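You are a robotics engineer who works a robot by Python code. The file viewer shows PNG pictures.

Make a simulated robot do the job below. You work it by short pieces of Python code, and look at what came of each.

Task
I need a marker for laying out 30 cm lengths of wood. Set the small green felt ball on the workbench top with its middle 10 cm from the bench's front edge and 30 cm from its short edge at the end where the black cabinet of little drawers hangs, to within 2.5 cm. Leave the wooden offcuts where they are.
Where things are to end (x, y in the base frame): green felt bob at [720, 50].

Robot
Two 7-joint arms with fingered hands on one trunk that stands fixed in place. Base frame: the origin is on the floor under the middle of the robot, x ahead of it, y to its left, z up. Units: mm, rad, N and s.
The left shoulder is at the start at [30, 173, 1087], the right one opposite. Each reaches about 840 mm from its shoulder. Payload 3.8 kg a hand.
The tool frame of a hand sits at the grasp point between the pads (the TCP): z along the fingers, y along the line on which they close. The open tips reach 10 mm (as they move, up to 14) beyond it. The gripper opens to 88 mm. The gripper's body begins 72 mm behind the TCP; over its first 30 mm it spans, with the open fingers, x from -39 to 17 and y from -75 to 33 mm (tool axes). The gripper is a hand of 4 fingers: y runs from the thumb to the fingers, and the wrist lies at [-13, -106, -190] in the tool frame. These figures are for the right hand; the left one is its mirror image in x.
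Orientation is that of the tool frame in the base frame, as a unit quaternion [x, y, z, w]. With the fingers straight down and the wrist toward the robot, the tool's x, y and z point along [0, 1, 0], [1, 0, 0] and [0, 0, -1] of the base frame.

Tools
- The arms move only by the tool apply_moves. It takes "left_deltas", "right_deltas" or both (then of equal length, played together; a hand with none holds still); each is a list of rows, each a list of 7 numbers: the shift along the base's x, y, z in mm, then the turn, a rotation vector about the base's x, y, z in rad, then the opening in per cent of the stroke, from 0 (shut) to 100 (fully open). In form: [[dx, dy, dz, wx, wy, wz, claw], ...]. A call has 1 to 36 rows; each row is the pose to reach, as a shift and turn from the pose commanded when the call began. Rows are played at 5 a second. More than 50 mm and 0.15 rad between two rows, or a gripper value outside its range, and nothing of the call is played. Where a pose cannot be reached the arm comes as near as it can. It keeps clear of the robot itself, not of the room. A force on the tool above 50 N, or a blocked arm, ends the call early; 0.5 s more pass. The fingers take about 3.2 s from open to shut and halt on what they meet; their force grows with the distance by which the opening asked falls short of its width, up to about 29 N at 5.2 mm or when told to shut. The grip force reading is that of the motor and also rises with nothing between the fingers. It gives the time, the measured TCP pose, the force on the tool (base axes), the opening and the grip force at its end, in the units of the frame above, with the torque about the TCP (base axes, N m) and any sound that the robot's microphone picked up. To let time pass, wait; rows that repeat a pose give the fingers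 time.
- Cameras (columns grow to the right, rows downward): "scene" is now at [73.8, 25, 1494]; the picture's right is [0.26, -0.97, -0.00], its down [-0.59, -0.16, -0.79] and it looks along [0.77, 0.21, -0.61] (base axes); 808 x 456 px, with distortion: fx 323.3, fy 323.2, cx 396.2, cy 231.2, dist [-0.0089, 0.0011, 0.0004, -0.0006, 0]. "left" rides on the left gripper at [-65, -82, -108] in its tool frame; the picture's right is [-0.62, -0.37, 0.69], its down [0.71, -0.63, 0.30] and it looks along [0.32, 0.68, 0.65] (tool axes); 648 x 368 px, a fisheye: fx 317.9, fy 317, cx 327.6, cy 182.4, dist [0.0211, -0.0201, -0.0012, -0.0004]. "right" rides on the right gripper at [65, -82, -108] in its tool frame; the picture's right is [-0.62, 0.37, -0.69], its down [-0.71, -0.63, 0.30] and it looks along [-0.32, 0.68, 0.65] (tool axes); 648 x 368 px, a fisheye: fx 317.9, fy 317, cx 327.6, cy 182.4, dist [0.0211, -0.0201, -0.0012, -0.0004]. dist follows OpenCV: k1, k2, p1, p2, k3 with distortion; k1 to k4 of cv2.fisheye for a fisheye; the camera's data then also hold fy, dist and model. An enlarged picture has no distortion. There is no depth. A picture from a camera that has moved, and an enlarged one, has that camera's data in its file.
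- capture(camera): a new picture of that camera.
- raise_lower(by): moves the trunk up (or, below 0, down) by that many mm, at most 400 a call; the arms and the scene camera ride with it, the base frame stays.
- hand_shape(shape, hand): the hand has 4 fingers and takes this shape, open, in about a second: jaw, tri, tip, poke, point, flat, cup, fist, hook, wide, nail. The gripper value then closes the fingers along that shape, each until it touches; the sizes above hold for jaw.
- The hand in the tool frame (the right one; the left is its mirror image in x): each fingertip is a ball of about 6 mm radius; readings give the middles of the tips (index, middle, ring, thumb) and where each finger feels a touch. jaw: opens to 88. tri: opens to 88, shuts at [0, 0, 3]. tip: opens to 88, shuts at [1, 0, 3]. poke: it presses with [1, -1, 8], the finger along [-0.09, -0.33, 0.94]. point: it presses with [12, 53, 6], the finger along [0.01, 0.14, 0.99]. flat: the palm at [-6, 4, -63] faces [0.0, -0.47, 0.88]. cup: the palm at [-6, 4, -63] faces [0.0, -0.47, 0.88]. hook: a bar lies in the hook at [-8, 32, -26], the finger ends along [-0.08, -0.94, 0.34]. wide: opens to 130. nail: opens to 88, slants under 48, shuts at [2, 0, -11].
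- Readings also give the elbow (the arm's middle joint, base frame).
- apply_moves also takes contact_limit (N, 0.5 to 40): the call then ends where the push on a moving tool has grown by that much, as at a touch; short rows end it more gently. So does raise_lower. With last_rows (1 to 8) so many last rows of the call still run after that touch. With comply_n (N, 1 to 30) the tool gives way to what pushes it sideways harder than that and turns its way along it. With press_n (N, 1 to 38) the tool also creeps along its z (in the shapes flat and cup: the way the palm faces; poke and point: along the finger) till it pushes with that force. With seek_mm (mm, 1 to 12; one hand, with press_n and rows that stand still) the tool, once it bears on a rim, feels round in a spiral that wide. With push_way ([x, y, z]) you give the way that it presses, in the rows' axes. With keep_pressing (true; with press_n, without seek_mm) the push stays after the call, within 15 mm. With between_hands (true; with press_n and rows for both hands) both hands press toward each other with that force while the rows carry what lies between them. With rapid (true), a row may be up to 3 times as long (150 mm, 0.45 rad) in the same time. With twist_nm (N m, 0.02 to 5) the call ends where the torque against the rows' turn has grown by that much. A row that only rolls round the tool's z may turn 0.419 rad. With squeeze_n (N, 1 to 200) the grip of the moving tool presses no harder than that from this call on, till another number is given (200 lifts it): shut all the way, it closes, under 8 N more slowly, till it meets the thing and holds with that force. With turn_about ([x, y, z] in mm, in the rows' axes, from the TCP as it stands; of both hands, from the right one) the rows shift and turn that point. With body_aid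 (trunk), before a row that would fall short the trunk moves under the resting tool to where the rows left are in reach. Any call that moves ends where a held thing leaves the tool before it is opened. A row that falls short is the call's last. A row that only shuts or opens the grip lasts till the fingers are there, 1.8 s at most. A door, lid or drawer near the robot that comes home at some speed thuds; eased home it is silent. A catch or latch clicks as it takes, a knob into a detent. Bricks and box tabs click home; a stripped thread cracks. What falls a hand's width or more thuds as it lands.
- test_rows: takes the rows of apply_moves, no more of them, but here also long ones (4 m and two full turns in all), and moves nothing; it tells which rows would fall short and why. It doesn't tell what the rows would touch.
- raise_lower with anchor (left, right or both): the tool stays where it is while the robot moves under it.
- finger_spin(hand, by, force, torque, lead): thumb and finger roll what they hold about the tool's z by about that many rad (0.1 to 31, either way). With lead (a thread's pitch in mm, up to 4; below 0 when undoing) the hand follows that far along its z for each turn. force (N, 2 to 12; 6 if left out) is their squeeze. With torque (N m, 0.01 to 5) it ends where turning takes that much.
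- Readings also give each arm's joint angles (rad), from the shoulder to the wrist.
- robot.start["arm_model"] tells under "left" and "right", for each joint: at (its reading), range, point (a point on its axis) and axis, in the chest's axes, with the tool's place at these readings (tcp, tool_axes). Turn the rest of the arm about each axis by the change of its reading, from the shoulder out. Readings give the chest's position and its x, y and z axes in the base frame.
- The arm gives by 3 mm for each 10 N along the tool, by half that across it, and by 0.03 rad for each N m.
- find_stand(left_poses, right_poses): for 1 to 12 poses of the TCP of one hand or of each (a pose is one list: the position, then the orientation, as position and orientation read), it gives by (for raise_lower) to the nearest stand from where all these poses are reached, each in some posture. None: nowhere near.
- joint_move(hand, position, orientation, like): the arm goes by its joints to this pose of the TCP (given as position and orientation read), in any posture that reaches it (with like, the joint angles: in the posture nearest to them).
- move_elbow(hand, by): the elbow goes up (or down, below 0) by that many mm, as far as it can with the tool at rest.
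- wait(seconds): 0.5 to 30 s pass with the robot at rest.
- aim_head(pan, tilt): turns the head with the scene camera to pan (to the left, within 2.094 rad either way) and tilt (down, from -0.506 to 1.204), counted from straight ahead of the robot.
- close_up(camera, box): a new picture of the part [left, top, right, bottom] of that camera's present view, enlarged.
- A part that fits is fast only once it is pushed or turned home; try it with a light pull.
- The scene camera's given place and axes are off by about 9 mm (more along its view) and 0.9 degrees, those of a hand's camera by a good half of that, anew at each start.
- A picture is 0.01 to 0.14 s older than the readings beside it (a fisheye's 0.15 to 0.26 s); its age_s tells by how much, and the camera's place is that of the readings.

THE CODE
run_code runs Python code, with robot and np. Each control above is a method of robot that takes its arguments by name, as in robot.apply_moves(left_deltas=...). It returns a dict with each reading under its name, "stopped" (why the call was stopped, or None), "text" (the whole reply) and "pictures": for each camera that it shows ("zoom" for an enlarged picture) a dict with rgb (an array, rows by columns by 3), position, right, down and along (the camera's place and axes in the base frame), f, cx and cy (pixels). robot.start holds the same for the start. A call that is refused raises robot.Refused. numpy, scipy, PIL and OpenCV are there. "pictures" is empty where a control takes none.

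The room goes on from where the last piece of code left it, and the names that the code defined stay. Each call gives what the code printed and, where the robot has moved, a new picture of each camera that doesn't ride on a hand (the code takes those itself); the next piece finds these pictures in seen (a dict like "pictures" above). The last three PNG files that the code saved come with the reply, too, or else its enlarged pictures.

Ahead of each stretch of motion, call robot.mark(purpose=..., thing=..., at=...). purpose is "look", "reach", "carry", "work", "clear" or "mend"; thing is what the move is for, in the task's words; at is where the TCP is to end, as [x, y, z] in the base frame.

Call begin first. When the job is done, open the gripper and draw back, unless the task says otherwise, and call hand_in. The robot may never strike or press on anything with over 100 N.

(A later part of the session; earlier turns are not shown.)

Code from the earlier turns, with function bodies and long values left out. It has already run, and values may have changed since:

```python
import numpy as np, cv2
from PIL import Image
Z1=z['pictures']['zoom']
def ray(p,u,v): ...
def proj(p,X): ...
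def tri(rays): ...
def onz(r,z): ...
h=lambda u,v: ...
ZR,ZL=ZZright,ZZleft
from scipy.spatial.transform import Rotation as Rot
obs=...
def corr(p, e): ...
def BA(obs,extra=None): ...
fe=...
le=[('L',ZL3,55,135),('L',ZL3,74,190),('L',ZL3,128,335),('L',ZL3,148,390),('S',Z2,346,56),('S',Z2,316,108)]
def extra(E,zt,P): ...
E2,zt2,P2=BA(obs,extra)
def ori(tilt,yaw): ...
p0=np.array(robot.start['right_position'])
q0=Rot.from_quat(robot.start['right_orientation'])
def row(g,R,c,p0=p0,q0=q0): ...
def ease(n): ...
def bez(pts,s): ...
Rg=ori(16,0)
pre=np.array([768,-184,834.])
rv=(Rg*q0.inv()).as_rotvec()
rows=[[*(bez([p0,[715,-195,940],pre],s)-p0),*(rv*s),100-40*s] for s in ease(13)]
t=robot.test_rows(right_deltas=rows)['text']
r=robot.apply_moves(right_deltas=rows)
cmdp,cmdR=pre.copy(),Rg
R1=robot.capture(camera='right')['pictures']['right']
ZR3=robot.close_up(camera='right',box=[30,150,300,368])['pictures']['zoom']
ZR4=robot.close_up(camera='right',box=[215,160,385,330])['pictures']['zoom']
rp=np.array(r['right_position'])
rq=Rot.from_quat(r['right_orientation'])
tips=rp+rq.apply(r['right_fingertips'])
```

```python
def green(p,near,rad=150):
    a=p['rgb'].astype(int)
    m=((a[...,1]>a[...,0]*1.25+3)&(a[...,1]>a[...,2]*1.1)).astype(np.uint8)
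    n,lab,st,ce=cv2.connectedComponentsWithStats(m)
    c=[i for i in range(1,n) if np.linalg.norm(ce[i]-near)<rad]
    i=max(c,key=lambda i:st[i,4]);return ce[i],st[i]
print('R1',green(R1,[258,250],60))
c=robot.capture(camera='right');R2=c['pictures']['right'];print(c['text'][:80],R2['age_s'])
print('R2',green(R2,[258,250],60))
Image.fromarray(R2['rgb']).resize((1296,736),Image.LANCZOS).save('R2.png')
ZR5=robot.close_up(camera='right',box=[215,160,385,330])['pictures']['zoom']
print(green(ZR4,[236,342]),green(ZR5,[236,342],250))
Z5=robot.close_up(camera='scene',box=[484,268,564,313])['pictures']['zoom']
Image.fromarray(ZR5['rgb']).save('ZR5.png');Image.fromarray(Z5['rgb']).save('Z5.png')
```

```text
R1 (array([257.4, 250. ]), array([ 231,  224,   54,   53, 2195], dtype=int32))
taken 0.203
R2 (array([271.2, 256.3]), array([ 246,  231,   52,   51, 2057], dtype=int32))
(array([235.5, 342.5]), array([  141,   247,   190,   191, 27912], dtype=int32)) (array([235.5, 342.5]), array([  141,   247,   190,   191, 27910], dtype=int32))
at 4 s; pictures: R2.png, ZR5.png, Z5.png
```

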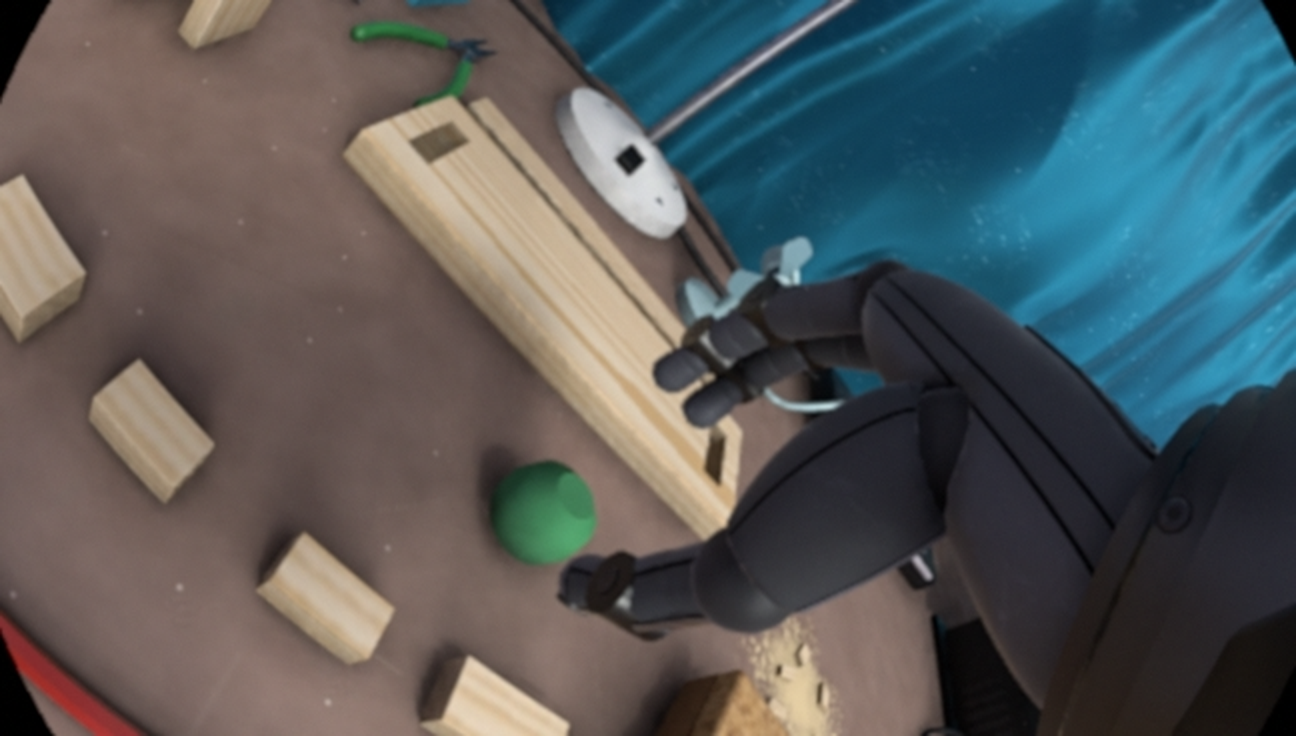

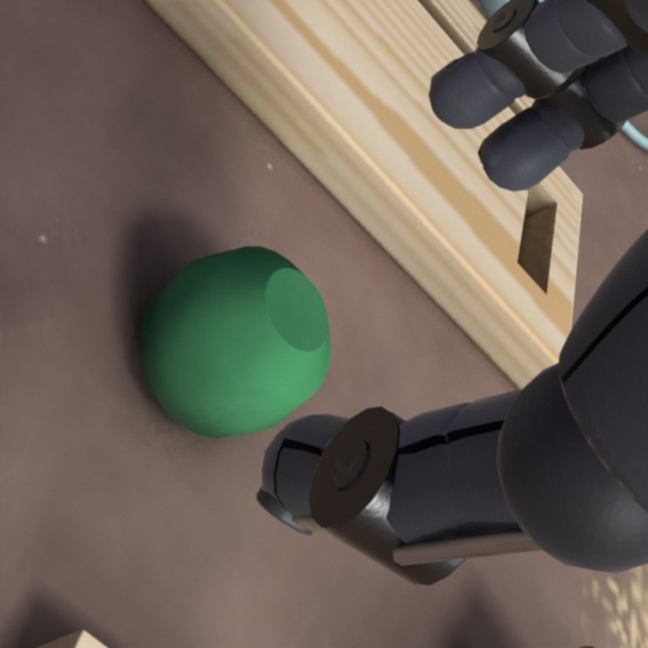

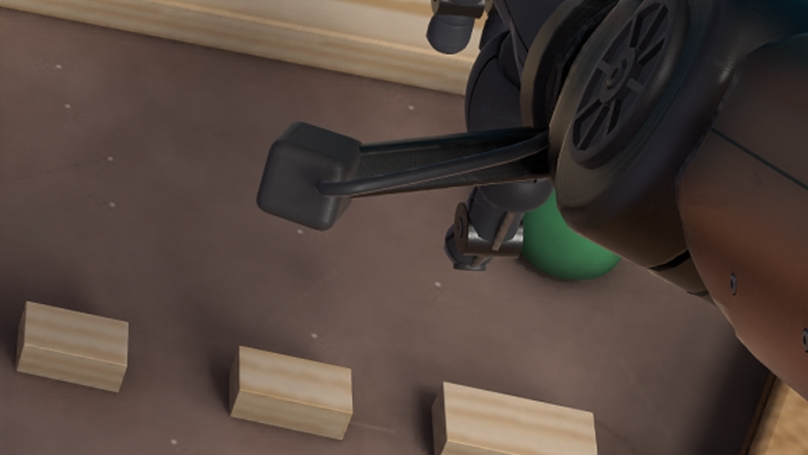

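```python
import copy
obs2={k:list(v) for k,v in obs.items()}
for n,uv in {'o1br':(182,59),'o1fr':(65,94),'o2fl':(202,168),'o2bl':(268,136),'o2br':(353,200),'o2fr':(301,238),'o3fl':(398,301),'o3bl':(434,260),'o3br':(501,310),'o3fr':(475,352),'o4fl':(528,398),'o4bl':(554,341),'o4br':(622,392),'o4fr':(606,451),'ptip':(513,612),'s3':(266,97),'s4':(375,34),'s5':(296,322),'s6':(500,266)}.items():
    obs2[n].append(('R',ZR3,*uv))
obs2['s9'].append(('R',ZR4,43,239))
def extra2(E,zt,P):
    r=[]
    for i,uv in ((0,(464,94)),(1,(513,157))):
        r+=list((proj(corr(ZR4,E['R']),tips[i])[0]-uv)/6)
    r+=list((proj(corr(Z5,E['S']),tips[0])[0]-(449,33))/6)
    return r
for ex in (None,extra2,lambda *a:extra(*a)+extra2(*a)):
    E3,zt3,P3=BA(obs2,ex)
    print([ (n,P3[n]) for n in ('ball','btop','o4bl','o4br')])
    print('tips',proj(corr(ZR4,E3['R']),tips[[0,1,3]]),proj(corr(Z5,E3['S']),tips[[0,3]]))
    print('new ball',onz(ray(corr(ZR5,E3['R']),235.5,342.5),P3['ball'][2]),onz(ray(corr(ZR5,E3['R']),297,309),P3['btop'][2]),onz(ray(corr(Z5,E3['S']),567,219),P3['ball'][2]))
    print('edges',np.mean([onz(ray(corr(p,E3[c]),u,v),zt3)[0] for c,p,u,v in fe]),np.mean([onz(ray(corr(p,E3[c]),u,v),zt3)[1] for c,p,u,v in le]))
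ZL4=robot.close_up(camera='left',box=[450,0,600,100])['pictures']['zoom']
```

```text
rms 1.0943482513768763 prior [ 0.7  0.7 -1.4 -0.9  0.4 -0.9 -0.3 -0.5  0.2 -0.3 -1.6  0.8 -0.2 -0.1
 -2.6 -1.3 -0.6  0.9] zt 763.3249396188312 sd 2.5044767505568863
ball sd [2.7 2.1 2.7]
[('ball', array([ 784.1, -182.7,  776.4])), ('btop', array([ 784.4, -183. ,  792.3])), ('o4bl', array([ 729.5, -191.1,  774.4])), ('o4br', array([ 729.5, -230.7,  774.3]))]
tips [[445.7 104.7]
 [499.6 165.7]
 [294.3 480.1]] [[443.7  42.1]
 [464.8 252.3]]
new ball [ 787.7 -193.8  776.4] [ 788.6 -194.1  792.3] [ 800.3 -228.4  776.4]
edges 619.4616505098226 350.38195095125656
rms 1.0780860426067336 prior [ 0.5  0.9 -1.5 -1.1  0.3 -0.7  0.1  0.1  0.4 -0.5 -1.5  1.2 -1.1  0.4
 -2.6 -1.4 -0.7  1.1] zt 760.5901453930247 sd 1.6191500767592177
ball sd [2.3 1.1 1.8]
[('ball', array([ 783.3, -182.2,  773.6])), ('btop', array([ 783.6, -182.6,  789.5])), ('o4bl', array([ 728.6, -190.7,  771.6])), ('o4br', array([ 728.6, -230.4,  771.5]))]
tips [[460.1  96.1]
 [513.8 157.2]
 [313.5 469.2]] [[447.4  33.8]
 [468.8 243.7]]
new ball [ 787.  -193.5  773.6] [ 787.8 -193.8  789.5] [ 799.4 -228.   773.6]
edges 618.4825350507465 351.91553754541616
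rms 1.0611740637543754 prior [ 0.5  0.9 -1.1 -1.1  0.5 -0.7  0.3 -0.4  0.9 -0.3 -1.5  1.2 -1.1  0.5
 -2.1 -1.2 -0.5  1.3] zt 759.5567923942787 sd 1.1402266434322434
ball sd [1.5 0.9 1.5]
[('ball', array([ 785.1, -183.1,  772.7])), ('btop', array([ 785.5, -183.5,  788.6])), ('o4bl', array([ 730.5, -191.5,  770.6])), ('o4br', array([ 730.4, -231.2,  770.6]))]
tips [[459.3  95.9]
 [513.6 157.8]
 [310.6 475. ]] [[445.7  35.3]
 [467.3 245.8]]
new ball [ 788.9 -194.3  772.7] [ 789.8 -194.7  788.6] [ 801.3 -228.9  772.7]
edges 620.5070953237106 350.4014643935397
at 4 s; pictures: 050_zoom.png
```

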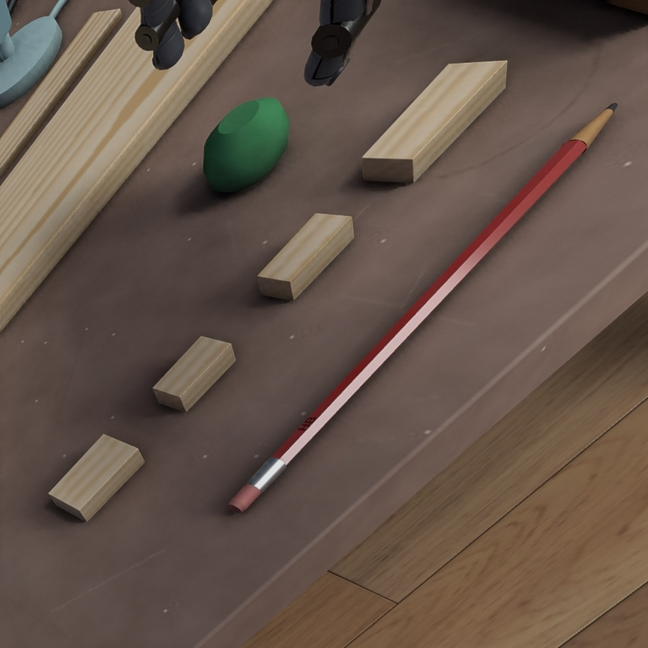

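```python
r=robot.wait(seconds=0.5);print(r['clock'],r['right_position'],r['right_orientation'])
ZR6=robot.close_up(camera='right',box=[215,160,385,330])['pictures']['zoom']
ZL6=robot.close_up(camera='left',box=[430,0,610,110])['pictures']['zoom']
Z6=robot.close_up(camera='scene',box=[484,268,564,313])['pictures']['zoom']
```

```text
4.7 [765.7, -185.5, 833.5] [0.7, 0.701, 0.098, 0.096]
at 5 s; pictures: scene, 052_zoom.png, 053_zoom.png, 054_zoom.png
```

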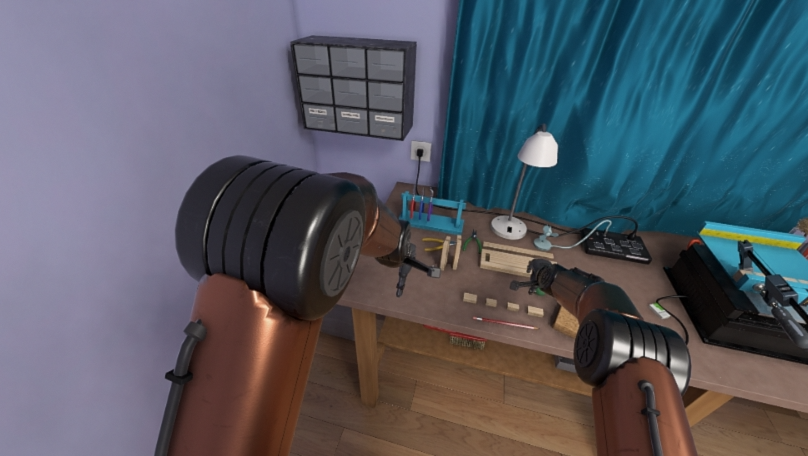

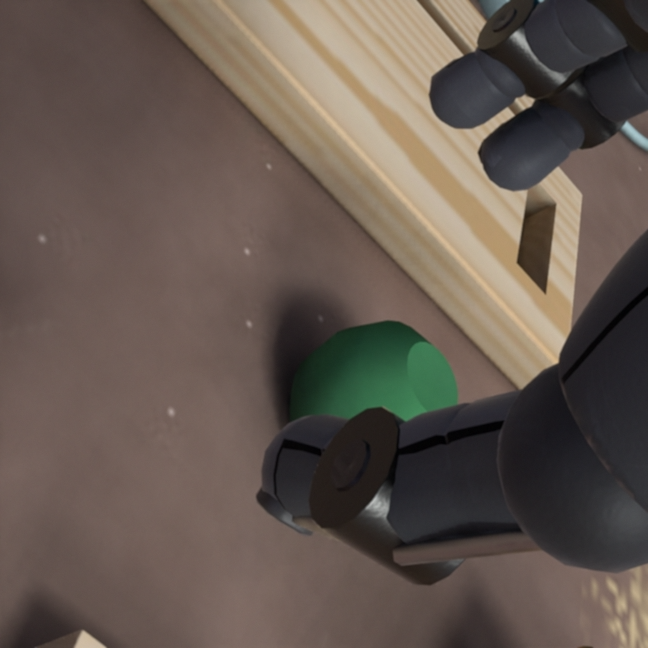

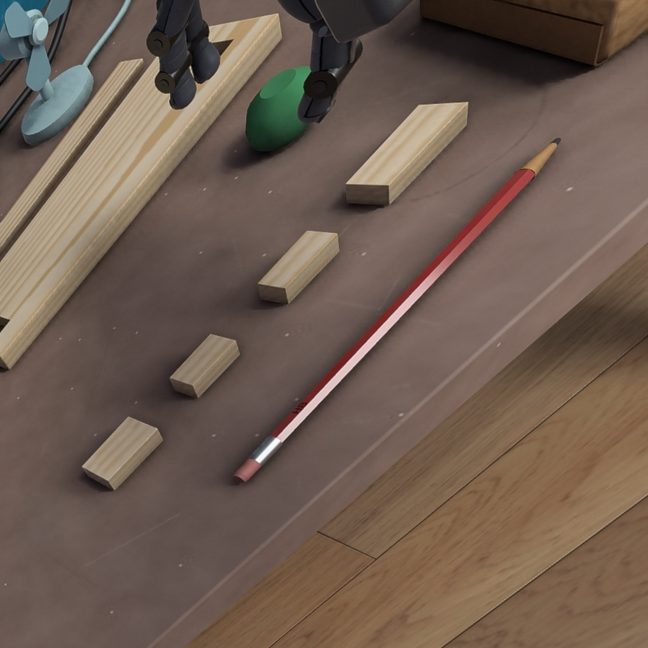

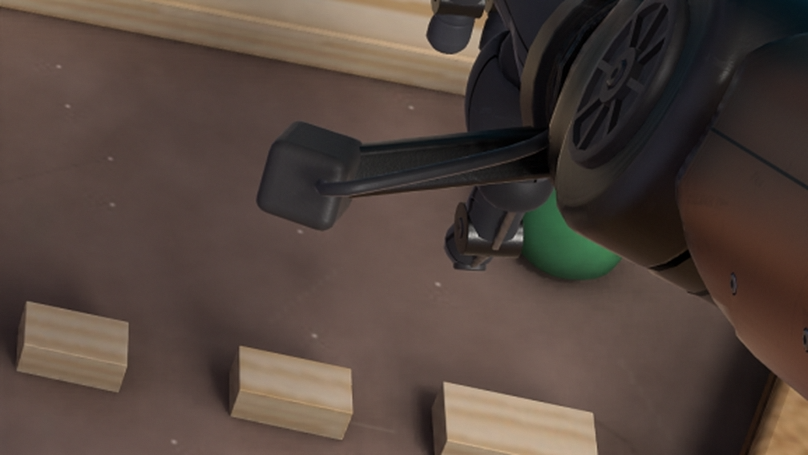

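```python
zb=P3['ball'][2];ztop=P3['btop'][2]
print(onz(ray(corr(ZR6,E3['R']),374,405),zb),onz(ray(corr(ZR6,E3['R']),432,378),ztop),onz(ray(corr(ZL6,E3['L']),277,83),ztop),onz(ray(corr(Z6,E3['S']),567,219),zb))
print('top',tri([ray(corr(ZR6,E3['R']),432,378),ray(corr(ZL6,E3['L']),277,83)]))
# ball size from the unhidden view
o,d1=ray(ZR5,141,345);o,d2=ray(ZR5,331,340);print('diam',np.arccos(d1@d2)*np.linalg.norm(np.array([788.9,-194.3,772.7])-corr(ZR5,E3['R'])['position']))
o,d1=ray(ZR5,255,247);o,d2=ray(ZR5,220,437);print('diam',np.arccos(d1@d2)*np.linalg.norm(np.array([788.9,-194.3,772.7])-corr(ZR5,E3['R'])['position']))
print('cork back-left top',tri([ray(corr(Z1,E3['S']),572,252),ray(corr(ZL,E3['L']),316,281),ray(corr(ZR,E3['R']),524,502)]))
for tilt in (18,19,20,21,22):
  for x in (799,802,805):
    print(tilt,x,robot.test_rows(right_deltas=[row([790,-229,815],ori(tilt,-6),56,cmdp,cmdR),row([x,-229,781],ori(tilt,-6),56,cmdp,cmdR)])['text'].split('\n')[0][:170])
```

```text
[ 802.3 -230.6  772.7] [ 802.7 -230.7  788.6] [ 803.3 -230.9  788.6] [ 801.3 -228.9  772.7]
top (array([ 805.1, -232.6,  786.7]), [0.2, 0.2])
diam 35.318575795292375
diam 35.27140036442453
cork back-left top (array([ 784.7, -294.6,  782.1]), [2.4, 0.2, 2.3])
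18 799 right hand would fall short: row 2 (row 2: the arm is stretched; short by 12.0 mm and 0.0 rad; the last pose is in reach with the trunk moved by -50.0 mm; with body_aid t
18 802 right hand would fall short: row 2 (row 2: the arm is stretched; short by 17.0 mm and 0.0 rad; the last pose is in reach with the trunk moved by -50.0 mm; with body_aid t
18 805 right hand would fall short: row 2 (row 2: the arm is stretched; short by 19.0 mm and 0.0 rad; no clear posture reaches the last pose from here; with body_aid the robot l
19 799 right hand would fall short: row 2 (row 2: the arm is stretched; short by 9.0 mm and 0.0 rad; the last pose is in reach with the trunk moved by -50.0 mm; with body_aid th
19 802 right hand would fall short: row 2 (row 2: the arm is stretched; short by 13.0 mm and 0.0 rad; the last pose is in reach with the trunk moved by -50.0 mm; with body_aid t
19 805 right hand would fall short: row 2 (row 2: the arm is stretched; short by 18.0 mm and 0.0 rad; the last pose is in reach with the trunk moved by -50.0 mm; with body_aid t
20 799 right hand would fall short: row 2 (row 2: the arm is stretched; short by 6.0 mm and 0.0 rad; the last pose is in reach with the trunk moved by -50.0 mm; with body_aid th
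20 802 right hand would fall short: row 2 (row 2: the arm is stretched; short by 11.0 mm and 0.0 rad; the last pose is in reach with the trunk moved by -50.0 mm; with body_aid t
20 805 right hand would fall short: row 2 (row 2: the arm is stretched; short by 13.0 mm and 0.0 rad; the last pose is in reach with the trunk moved by -50.0 mm; with body_aid t
21 799 every row is in reach
21 802 right hand would fall short: row 2 (row 2: the arm is stretched; short by 8.0 mm and 0.0 rad; the last pose is in reach with the trunk moved by -50.0 mm; with body_aid th
21 805 right hand would fall short: row 2 (row 2: the arm is stretched; short by 11.0 mm and 0.0 rad; the last pose is in reach with the trunk moved by -50.0 mm; with body_aid t
22 799 every row is in reach
22 802 right hand would fall short: row 2 (row 2: the arm is stretched; short by 5.0 mm and 0.0 rad; the last pose is in reach with the trunk moved by -50.0 mm; with body_aid th
22 805 right hand would fall short: row 2 (row 2: the arm is stretched; short by 10.0 mm and 0.0 rad; the last pose is in reach with the trunk moved by -50.0 mm; with body_aid t
at 5 s; pictures: scene
```

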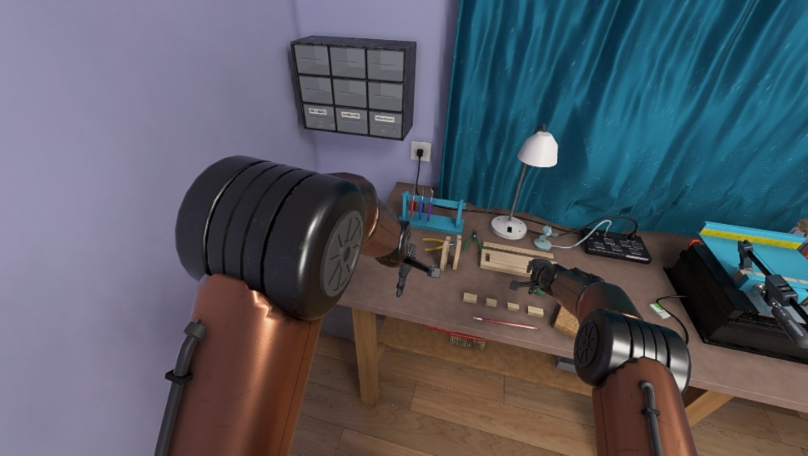

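```python
rp=np.array(r['right_position'])
for tilt in (19,20,21,22):
  for x in (801,804,807,810):
    print(tilt,x,robot.test_rows(right_deltas=[row([x,-230.4,836],ori(tilt,-7),55,rp,cmdR)])['text'].split('\n')[0][:100])
```

```text
19 801 every row is in reach
19 804 every row is in reach
19 807 every row is in reach
19 810 right hand would fall short: row 1 (row 1: the arm is stretched; short by 8.0 mm and 0.017 rad; the 
20 801 every row is in reach
20 804 every row is in reach
20 807 every row is in reach
20 810 right hand would fall short: row 1 (row 1: the arm is stretched; short by 5.0 mm and 0.017 rad; the 
21 801 every row is in reach
21 804 every row is in reach
21 807 every row is in reach
21 810 every row is in reach
22 801 every row is in reach
22 804 every row is in reach
22 807 every row is in reach
22 810 every row is in reach
at 5 s; pictures: scene
```

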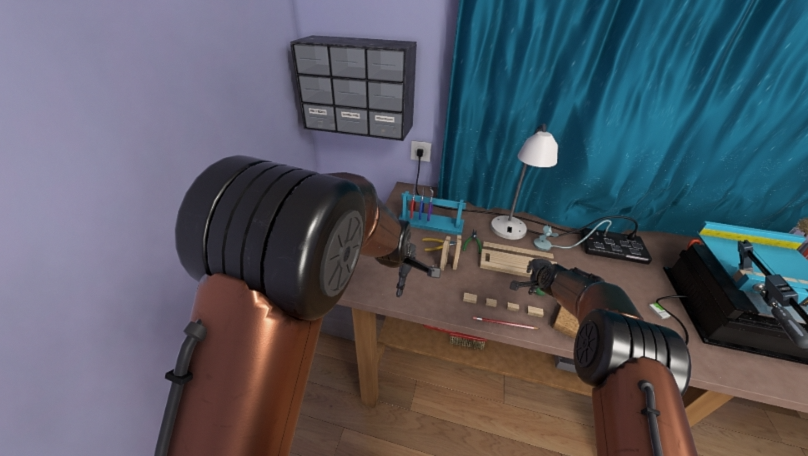

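```python
Rg=ori(20,-7);hov=np.array([801,-230.4,835.])
rv=(Rg*cmdR.inv()).as_rotvec()
rows=[[*((hov-rp)*s),*(rv*s),54] for s in ease(5)]
robot.mark(purpose='reach',thing='small green felt ball',at=[801,-230,782])
r=robot.apply_moves(right_deltas=rows);cmdR=Rg
def show(r):
    print({k:r[k] for k in r if k.startswith('right') or k in('stopped','clock','chest position','left_position') or 'sound' in k})
    rp=np.array(r['right_position']);rq=Rot.from_quat(r['right_orientation'])
    tips=rp+rq.apply(r['right_fingertips']);print(tips);return rp,rq,tips
rp,rq,tips=show(r)
ZR7=robot.close_up(camera='right',box=[160,170,350,360])['pictures']['zoom']
ZL7=robot.close_up(camera='left',box=[430,0,610,110])['pictures']['zoom']
print(proj(corr(ZR7,E3['R']),[[802.3,-230.6,zb],[802.7,-230.7,ztop]]))
```

```text
{'stopped': None, 'clock': 6.1, 'left_position': [554.1, 130.2, 975.5], 'right_position': [803.2, -227.5, 835.0], 'right_orientation': [0.737, 0.653, 0.116, 0.128], 'right_ft_force': [-0.2, 1.0, 0.0], 'right_wrist_torque': [0.02, 0.02, 0.02], 'right_grip_width': 46.4, 'right_grasp_force': 0.0, 'right_shape': 'tri', 'right_fingertips': [[6.9, 28.7, 3.2], [-7.2, 29.8, 2.9], [-21.2, -6.3, -46.1], [0.0, -30.1, 2.4]], 'right_joint angles': [0.012, 1.522, -0.576, 0.468, 0.342, 0.164, -0.101], 'right_elbow': [352.5, -186.5, 1067.0], "right joints allow a turn about the tool's z of": [0.0, -0.175], 'chest position': [0.6, -0.1, 1087.6]}
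[[ 831.9 -224.   841.8]
 [ 831.1 -238.2  842.4]
 [ 779.2 -246.1  876.1]
 [ 775.9 -224.2  822.5]]
[[345.7 319.6]
 [399.5 288.1]]
at 6 s; pictures: scene, 090_zoom.png, 091_zoom.png
```

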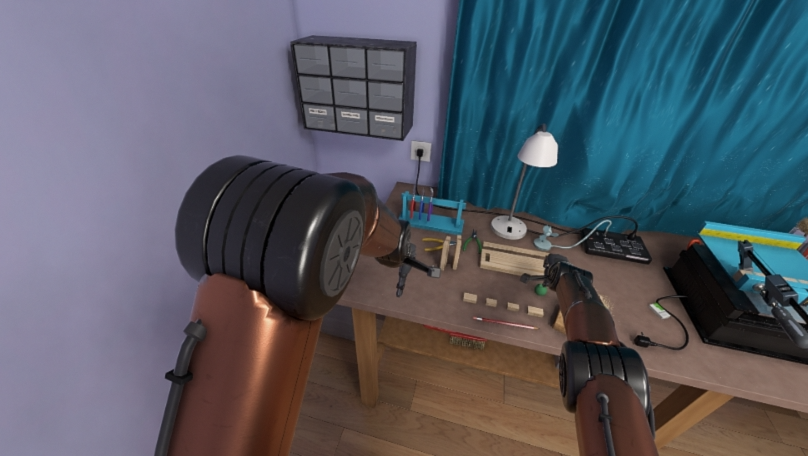

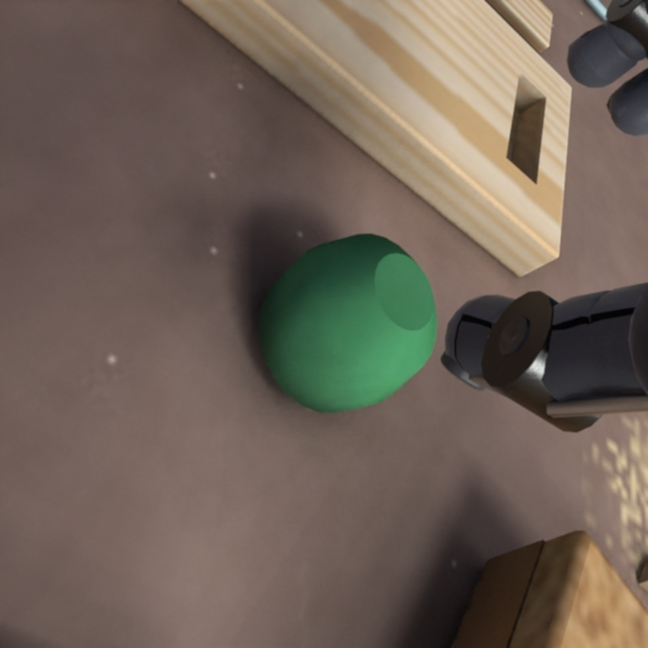

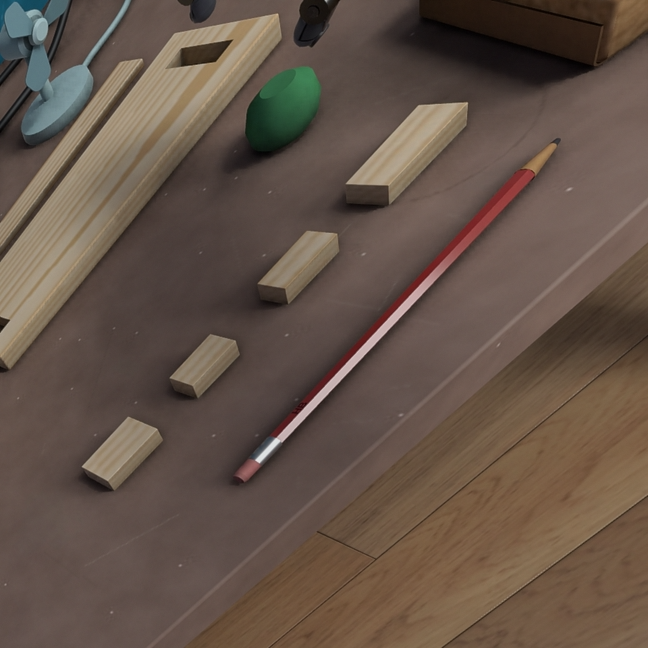

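```python
robot.mark(purpose='reach',thing='small green felt ball',at=[803,-228,781])
r=robot.raise_lower(by=-54,anchor='left',contact_limit=4)
print(r['text'])
rp,rq,tips=show(r)
ZR8=robot.close_up(camera='right',box=[220,140,410,330])['pictures']['zoom']
ZL8=robot.close_up(camera='left',box=[430,0,610,110])['pictures']['zoom']
print(proj(corr(ZR8,E3['R']),[[802.3,-230.6,zb],[802.7,-230.7,ztop]]))
```

```text
clock: 10.0
left_position: [553.9, 130.3, 976.1]
left_orientation: [0.708, 0.707, 0.0, 0.0]
left_ft_force: [-0.2, -1.0, 0.0]
left_wrist_torque: [0.0, 0.01, 0.0]
left_grip_width: 87.7
left_grasp_force: 0.1
left_shape: jaw
left_fingertips: [[-5.1, 49.4, 1.8], [9.1, 50.0, 2.9], [23.1, 50.2, 0.0], [0.0, -50.4, 0.9]]
left_joint angles: [-0.775, 0.579, -0.806, 1.81, 0.051, 0.283, 0.028]
left_elbow: [189.5, 147.7, 1319.0]
right_position: [801.7, -228.1, 782.8]
right_orientation: [0.737, 0.653, 0.115, 0.129]
right_ft_force: [0.6, -0.2, 0.4]
right_wrist_torque: [0.0, 0.01, -0.03]
right_grip_width: 46.4
right_grasp_force: 0.0
right_shape: tri
right_fingertips: [[6.9, 28.7, 3.2], [-7.2, 29.8, 2.9], [-21.2, -6.3, -46.1], [0.0, -30.1, 2.4]]
right_joint angles: [0.012, 1.529, -0.59, 0.463, 0.374, 0.166, -0.119]
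right_elbow: [354.5, -189.3, 1010.9]
trunk travel left (down, up): [-40.0, 550.0]
chest position: [0.6, 0.4, 1034.6]
chest axes: [[1.0, 0.0, -0.0003], [0.0, 1.0, 0.0], [0.0003, 0.0, 1.0]]
head pan, tilt: [0.264, 0.656]
{'stopped': None, 'clock': 10.0, 'left_position': [553.9, 130.3, 976.1], 'right_position': [801.7, -228.1, 782.8], 'right_orientation': [0.737, 0.653, 0.115, 0.129], 'right_ft_force': [0.6, -0.2, 0.4], 'right_wrist_torque': [0.0, 0.01, -0.03], 'right_grip_width': 46.4, 'right_grasp_force': 0.0, 'right_shape': 'tri', 'right_fingertips': [[6.9, 28.7, 3.2], [-7.2, 29.8, 2.9], [-21.2, -6.3, -46.1], [0.0, -30.1, 2.4]], 'right_joint angles': [0.012, 1.529, -0.59, 0.463, 0.374, 0.166, -0.119], 'right_elbow': [354.5, -189.3, 1010.9], 'chest position': [0.6, 0.4, 1034.6]}
[[ 830.4 -224.6  789.6]
 [ 829.6 -238.7  790.2]
 [ 777.7 -246.6  824. ]
 [ 774.4 -224.8  770.3]]
[[330.3 330.9]
 [406.3 286.6]]
at 10 s; pictures: scene, 094_zoom.png, 095_zoom.png
```

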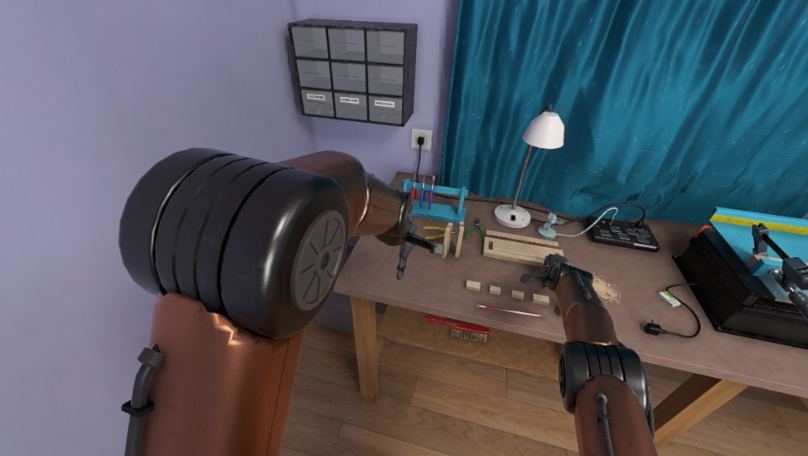

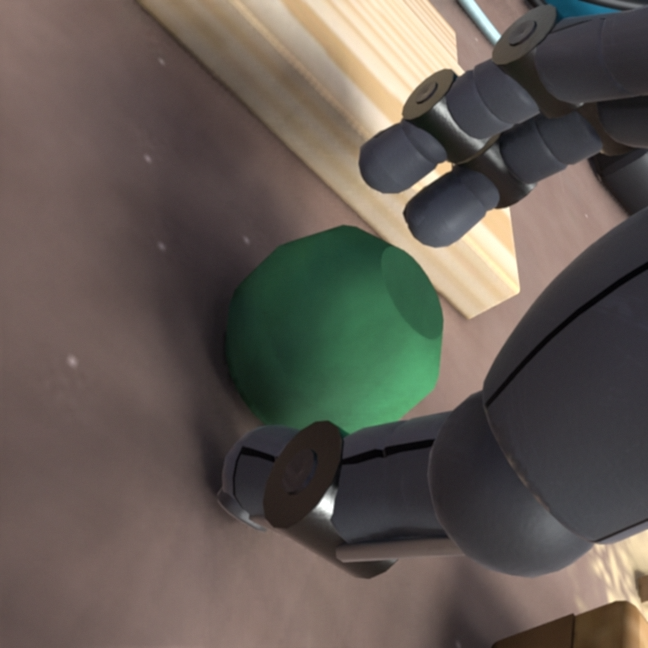

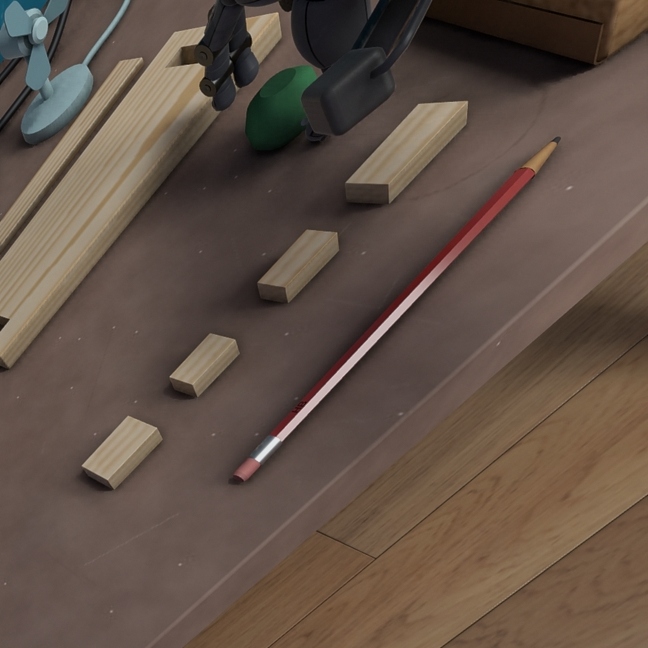

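```python
robot.mark(purpose='reach',thing='small green felt ball',at=[801,-230,780])
r=robot.apply_moves(right_deltas=[[-0.5,-2,-2.5,0,0,0,50],[-0.5,-2,-2.5,0,0,0,0]],squeeze_n=6)
print(r['text'])
rp,rq,tips=show(r)
ZR9=robot.close_up(camera='right',box=[220,140,410,330])['pictures']['zoom']
ZL9=robot.close_up(camera='left',box=[430,0,610,110])['pictures']['zoom']
```

```text
clock: 11.8
left_position: [553.9, 130.2, 975.8]
left_orientation: [0.708, 0.707, 0.0, 0.0]
left_ft_force: [-0.1, -0.6, -0.2]
left_wrist_torque: [-0.03, 0.01, -0.01]
left_grip_width: 87.7
left_grasp_force: 0.0
left_shape: jaw
left_fingertips: [[-5.1, 49.4, 1.8], [9.1, 50.0, 2.9], [23.1, 50.2, 0.0], [0.0, -50.4, 0.9]]
left_joint angles: [-0.775, 0.579, -0.806, 1.81, 0.051, 0.281, 0.028]
left_elbow: [189.5, 147.7, 1319.0]
right_position: [802.9, -230.3, 778.6]
right_orientation: [0.737, 0.653, 0.115, 0.129]
right_ft_force: [0.3, -0.5, 0.6]
right_wrist_torque: [0.03, -0.02, 0.0]
right_grip_width: 27.2
right_grasp_force: 4.5
right_shape: tri
right_fingertips: [[6.9, 19.0, 3.0], [-6.9, 18.5, 3.0], [-21.3, -6.4, -50.3], [0.5, -21.1, 1.7]]
right_touch: [[6.4, 15.0, 3.8], [-5.9, 14.5, 3.0], -, [0.4, -15.8, 3.1]]
right_joint angles: [0.017, 1.527, -0.576, 0.468, 0.372, 0.159, -0.133]
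right_elbow: [351.5, -192.3, 1009.6]
right joints allow a turn about the tool's z of: [0.0, -0.175]
trunk travel left (down, up): [-40.0, 550.0]
chest position: [0.7, 0.4, 1034.6]
chest axes: [[1.0, 0.0, -0.0004], [0.0, 1.0, 0.0], [0.0004, 0.0, 1.0]]
head pan, tilt: [0.264, 0.656]
{'stopped': None, 'clock': 11.8, 'left_position': [553.9, 130.2, 975.8], 'right_position': [802.9, -230.3, 778.6], 'right_orientation': [0.737, 0.653, 0.115, 0.129], 'right_ft_force': [0.3, -0.5, 0.6], 'right_wrist_torque': [0.03, -0.02, 0.0], 'right_grip_width': 27.2, 'right_grasp_force': 4.5, 'right_shape': 'tri', 'right_fingertips': [[6.9, 19.0, 3.0], [-6.9, 18.5, 3.0], [-21.3, -6.4, -50.3], [0.5, -21.1, 1.7]], 'right_touch': [[6.4, 15.0, 3.8], [-5.9, 14.5, 3.0], None, [0.4, -15.8, 3.1]], 'right_joint angles': [0.017, 1.527, -0.576, 0.468, 0.372, 0.159, -0.133], 'right_elbow': [351.5, -192.3, 1009.6], "right joints allow a turn about the tool's z of": [0.0, -0.175], 'chest position': [0.7, 0.4, 1034.6]}
[[ 822.5 -225.7  782.3]
 [ 820.4 -239.4  782.1]
 [ 777.4 -248.7  823.7]
 [ 783.8 -227.5  769.8]]
at 12 s; pictures: scene, 098_zoom.png, 099_zoom.png
```

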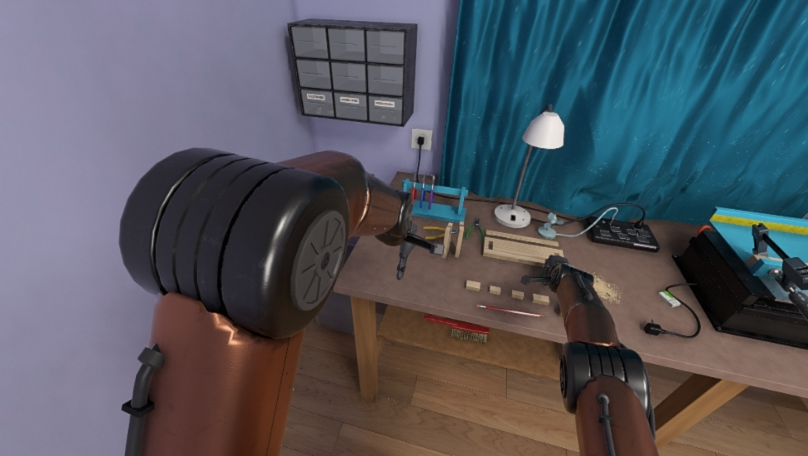

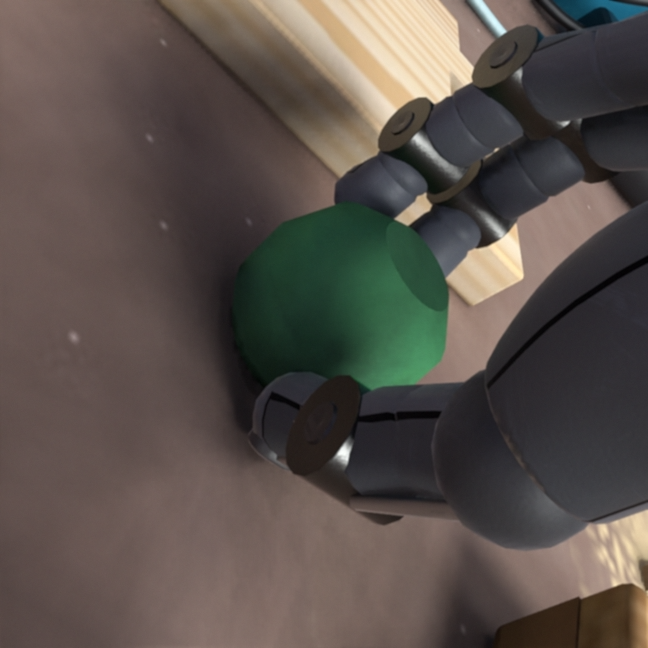

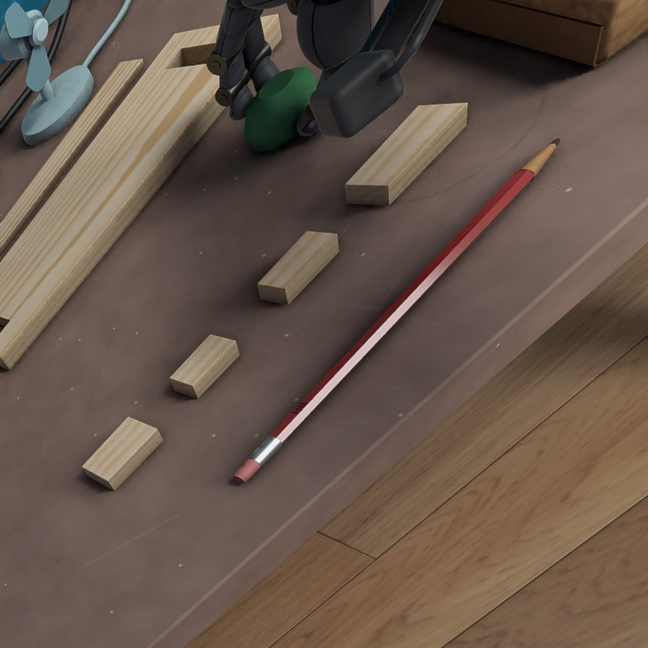

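```python
grasp=rp.copy()
goal=np.array([720.3,50.5,grasp[2]])
rv=np.array([0,0,np.radians(27)])
cp=[grasp,grasp+[-8,0,62],grasp+[-40,120,62],goal+[0,0,66],goal+[0,0,12]]
S=ease(15)
sm=lambda s:3*s*s-2*s**3
rows=[[*(bez(cp,s)-grasp),*(rv*sm(s)),0] for s in S]
print(np.array(rows)[:,:3]+grasp)
t=robot.test_rows(right_deltas=rows+[[*(goal-grasp),*rv,0]])['text'];print(t)
assert t.startswith('every')
robot.mark(purpose='carry',thing='small green felt ball',at=[720,50,779])
r=robot.apply_moves(right_deltas=rows)
rp,rq,tips=show(r)
ZR10=robot.close_up(camera='right',box=[220,140,410,330])['pictures']['zoom']
ZL10=robot.close_up(camera='left',box=[330,30,590,260])['pictures']['zoom']
```

```text
[[ 802.5 -230.2  781.7]
 [ 801.  -228.6  789.8]
 [ 798.1 -222.9  800.7]
 [ 793.2 -210.   812. ]
 [ 786.  -188.   821.9]
 [ 776.7 -156.8  829.4]
 [ 765.8 -118.4  833.7]
 [ 754.3  -76.4  834.7]
 [ 743.3  -35.8  832.4]
 [ 734.    -0.8  827. ]
 [ 727.1   25.1  819. ]
 [ 722.8   41.   809.6]
 [ 720.9   48.3  800.3]
 [ 720.3   50.3  793.3]
 [ 720.3   50.5  790.6]]
every row is in reach
right fingertips at the last pose, as now bent (base frame): [[735.0, 64.0, 783.0], [738.0, 50.0, 782.0], [705.0, 23.0, 824.0], [701.0, 44.0, 770.0]]
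{'stopped': None, 'clock': 15.4, 'left_position': [553.8, 130.3, 975.8], 'right_position': [718.6, 48.8, 790.6], 'right_orientation': [0.567, 0.806, 0.14, 0.099], 'right_ft_force': [0.6, -0.1, 0.2], 'right_wrist_torque': [0.02, 0.0, -0.02], 'right_grip_width': 24.8, 'right_grasp_force': 5.6, 'right_shape': 'tri', 'right_fingertips': [[7.1, 17.9, 2.9], [-6.7, 16.8, 3.4], [-21.2, -4.1, -55.2], [0.4, -19.6, 2.7]], 'right_touch': [[5.8, 14.4, 2.7], [-5.6, 12.8, 2.8], None, [0.0, -14.6, 3.2]], 'right_joint angles': [-0.283, 1.328, -0.154, 1.07, 0.15, -0.157, -0.363], 'right_elbow': [342.9, -109.6, 1104.1], "right joints allow a turn about the tool's z of": [0.349, -0.873], 'chest position': [0.6, 0.5, 1034.6]}
[[733.   61.5 793.9]
 [736.8  48.2 793.1]
 [704.6  21.3 841.2]
 [702.   43.2 781.4]]
at 15 s; pictures: scene, 103_zoom.png, 104_zoom.png
```

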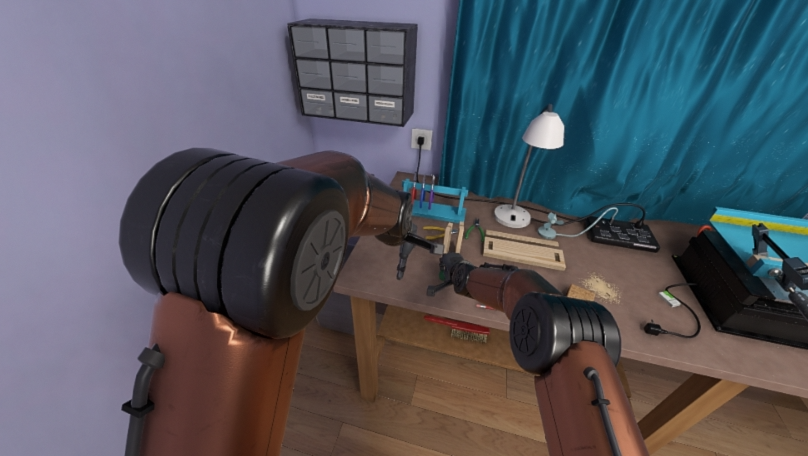

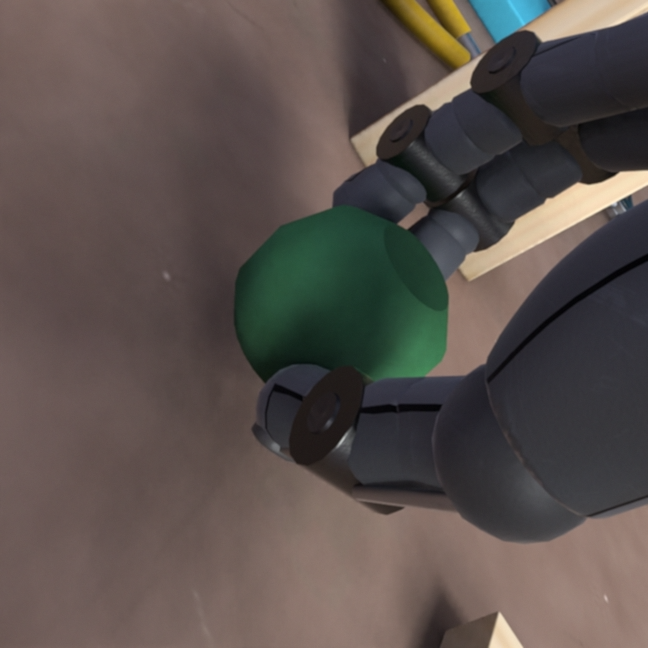

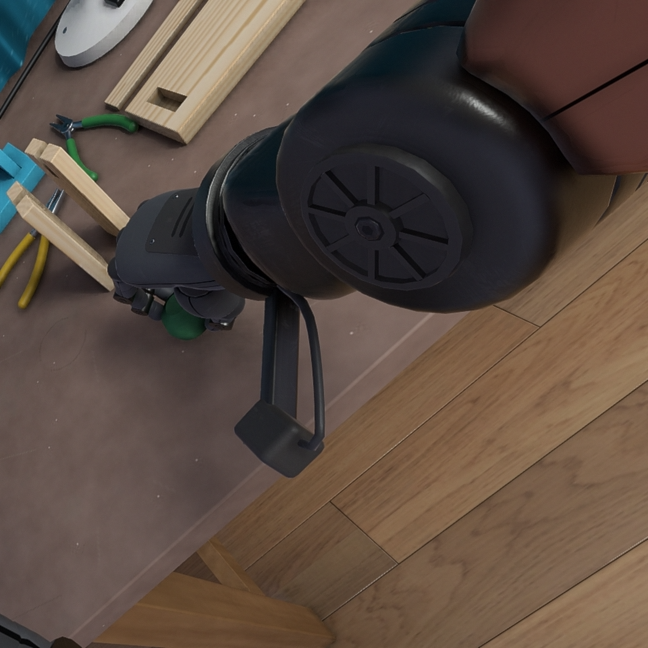

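```python
robot.mark(purpose='carry',thing='small green felt ball',at=[720,50,778.5])
rows=[[0.6,0.5,-5,0,0,0,0],[1.2,1,-9,0,0,0,0],[1.4,1.2,-11.3,0,0,0,0],[1.4,1.2,-12.5,0,0,0,0]]
r=robot.apply_moves(right_deltas=rows,contact_limit=2.5)
rp,rq,tips=show(r)
ZR11=robot.close_up(camera='right',box=[220,140,410,330])['pictures']['zoom']
```

```text
{'stopped': None, 'clock': 16.7, 'left_position': [553.8, 130.2, 975.8], 'right_position': [722.0, 51.6, 778.6], 'right_orientation': [0.567, 0.806, 0.14, 0.099], 'right_ft_force': [-0.2, -0.8, 0.1], 'right_wrist_torque': [0.0, -0.02, 0.05], 'right_grip_width': 24.8, 'right_grasp_force': 5.9, 'right_shape': 'tri', 'right_fingertips': [[7.1, 17.9, 2.9], [-6.7, 16.8, 3.4], [-21.2, -4.1, -55.2], [0.4, -19.6, 2.7]], 'right_touch': [[6.1, 13.9, 2.4], [-5.4, 12.4, 2.9], None, [-0.1, -15.9, 4.0]], 'right_joint angles': [-0.272, 1.367, -0.15, 1.03, 0.147, -0.154, -0.363], 'right_elbow': [344.0, -106.2, 1091.9], "right joints allow a turn about the tool's z of": [0.349, -0.698], 'chest position': [0.6, 0.4, 1034.6]}
[[736.4  64.3 781.9]
 [740.2  51.  781.1]
 [708.   24.1 829.2]
 [705.4  46.  769.4]]
at 17 s; pictures: scene, 107_zoom.png
```

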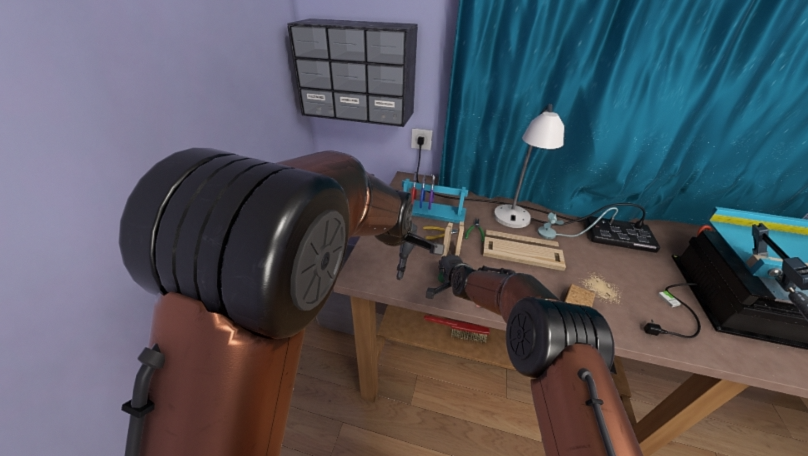

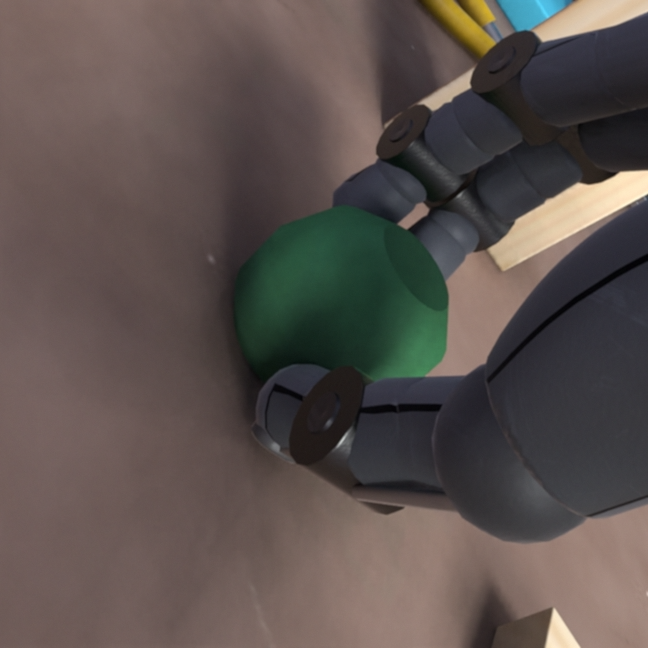

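```python
end=np.array([640,-70,900.])
rows=[[0,0,0,0,0,0,44],[0,0,1,0,0,0,50],[0,0,3,0,0,0,56]]
cp=[[0,0,3],[-8,-3,70],end-rp]
S=ease(9)
rows+=[[*bez(cp,s),0,0,-np.radians(12)*sm(s),min(100,56+5.5*(i+1))] for i,s in enumerate(S)]
print(np.array(rows))
t=robot.test_rows(right_deltas=rows)['text'];print(t)
assert t.startswith('every')
robot.mark(purpose='clear',thing='small green felt ball',at=end.tolist())
r=robot.apply_moves(right_deltas=rows)
print(r['text'])
ZS=robot.close_up(camera='scene',box=[330,200,610,340])['pictures']['zoom']
ZL12=robot.close_up(camera='left',box=[330,30,590,260])['pictures']['zoom']
R12=robot.capture(camera='right')['pictures']['right']
Image.fromarray(ZS['rgb']).save('ZS.png');Image.fromarray(ZL12['rgb']).save('ZL12.png')
Image.fromarray(R12['rgb']).resize((1296,736),Image.LANCZOS).save('R12.png')
```

```text
[[   0.     0.     0.     0.     0.     0.    44. ]
 [   0.     0.     1.     0.     0.     0.    50. ]
 [   0.     0.     3.     0.     0.     0.    56. ]
 [  -0.6   -0.3    7.6    0.     0.    -0.    61.5]
 [  -3.1   -2.6   19.7    0.     0.    -0.    67. ]
 [  -8.6   -9.3   36.7    0.     0.    -0.    72.5]
 [ -18.1  -22.6   56.2    0.     0.    -0.1   78. ]
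 [ -31.8  -42.8   75.8    0.     0.    -0.1   83.5]
 [ -48.1  -67.9   93.7    0.     0.    -0.2   89. ]
 [ -64.4  -93.5  108.2    0.     0.    -0.2   94.5]
 [ -77.  -113.6  117.9    0.     0.    -0.2  100. ]
 [ -82.  -121.6  121.4    0.     0.    -0.2  100. ]]
every row is in reach
right fingertips at the last pose, as now bent (base frame): [[655.0, -60.0, 903.0], [656.0, -74.0, 903.0], [619.0, -94.0, 950.0], [621.0, -72.0, 890.0]]
clock: 20.4
left_position: [553.8, 130.3, 975.8]
left_orientation: [0.708, 0.707, 0.0, 0.0]
left_ft_force: [0.6, 0.3, 0.2]
left_wrist_torque: [0.03, 0.05, 0.0]
left_grip_width: 87.7
left_grasp_force: 0.1
left_shape: jaw
left_fingertips: [[-5.1, 49.4, 1.8], [9.1, 50.0, 2.9], [23.1, 50.2, 0.0], [0.0, -50.4, 0.9]]
left_joint angles: [-0.775, 0.579, -0.806, 1.81, 0.051, 0.281, 0.028]
left_elbow: [189.5, 147.7, 1319.0]
right_position: [638.0, -68.8, 900.6]
right_orientation: [0.645, 0.744, 0.133, 0.112]
right_ft_force: [0.2, 0.2, -0.2]
right_wrist_torque: [0.0, 0.02, -0.01]
right_grip_width: 83.4
right_grasp_force: 0.1
right_shape: tri
right_fingertips: [[8.3, 50.2, 2.0], [-7.0, 50.1, 3.2], [-21.2, -5.4, -47.1], [0.2, -49.9, 0.9]]
right_joint angles: [-0.372, 0.799, -0.311, 1.747, 0.216, -0.337, -0.304]
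right_elbow: [271.5, -165.6, 1251.2]
right joints allow a turn about the tool's z of: [0.524, -2.094]
trunk travel left (down, up): [-40.0, 550.0]
chest position: [0.6, 0.5, 1034.6]
chest axes: [[1.0, 0.0, -0.0003], [0.0, 1.0, -0.0001], [0.0003, 0.0001, 1.0]]
head pan, tilt: [0.264, 0.656]
at 20 s; pictures: scene, ZS.png, ZL12.png, R12.png
```

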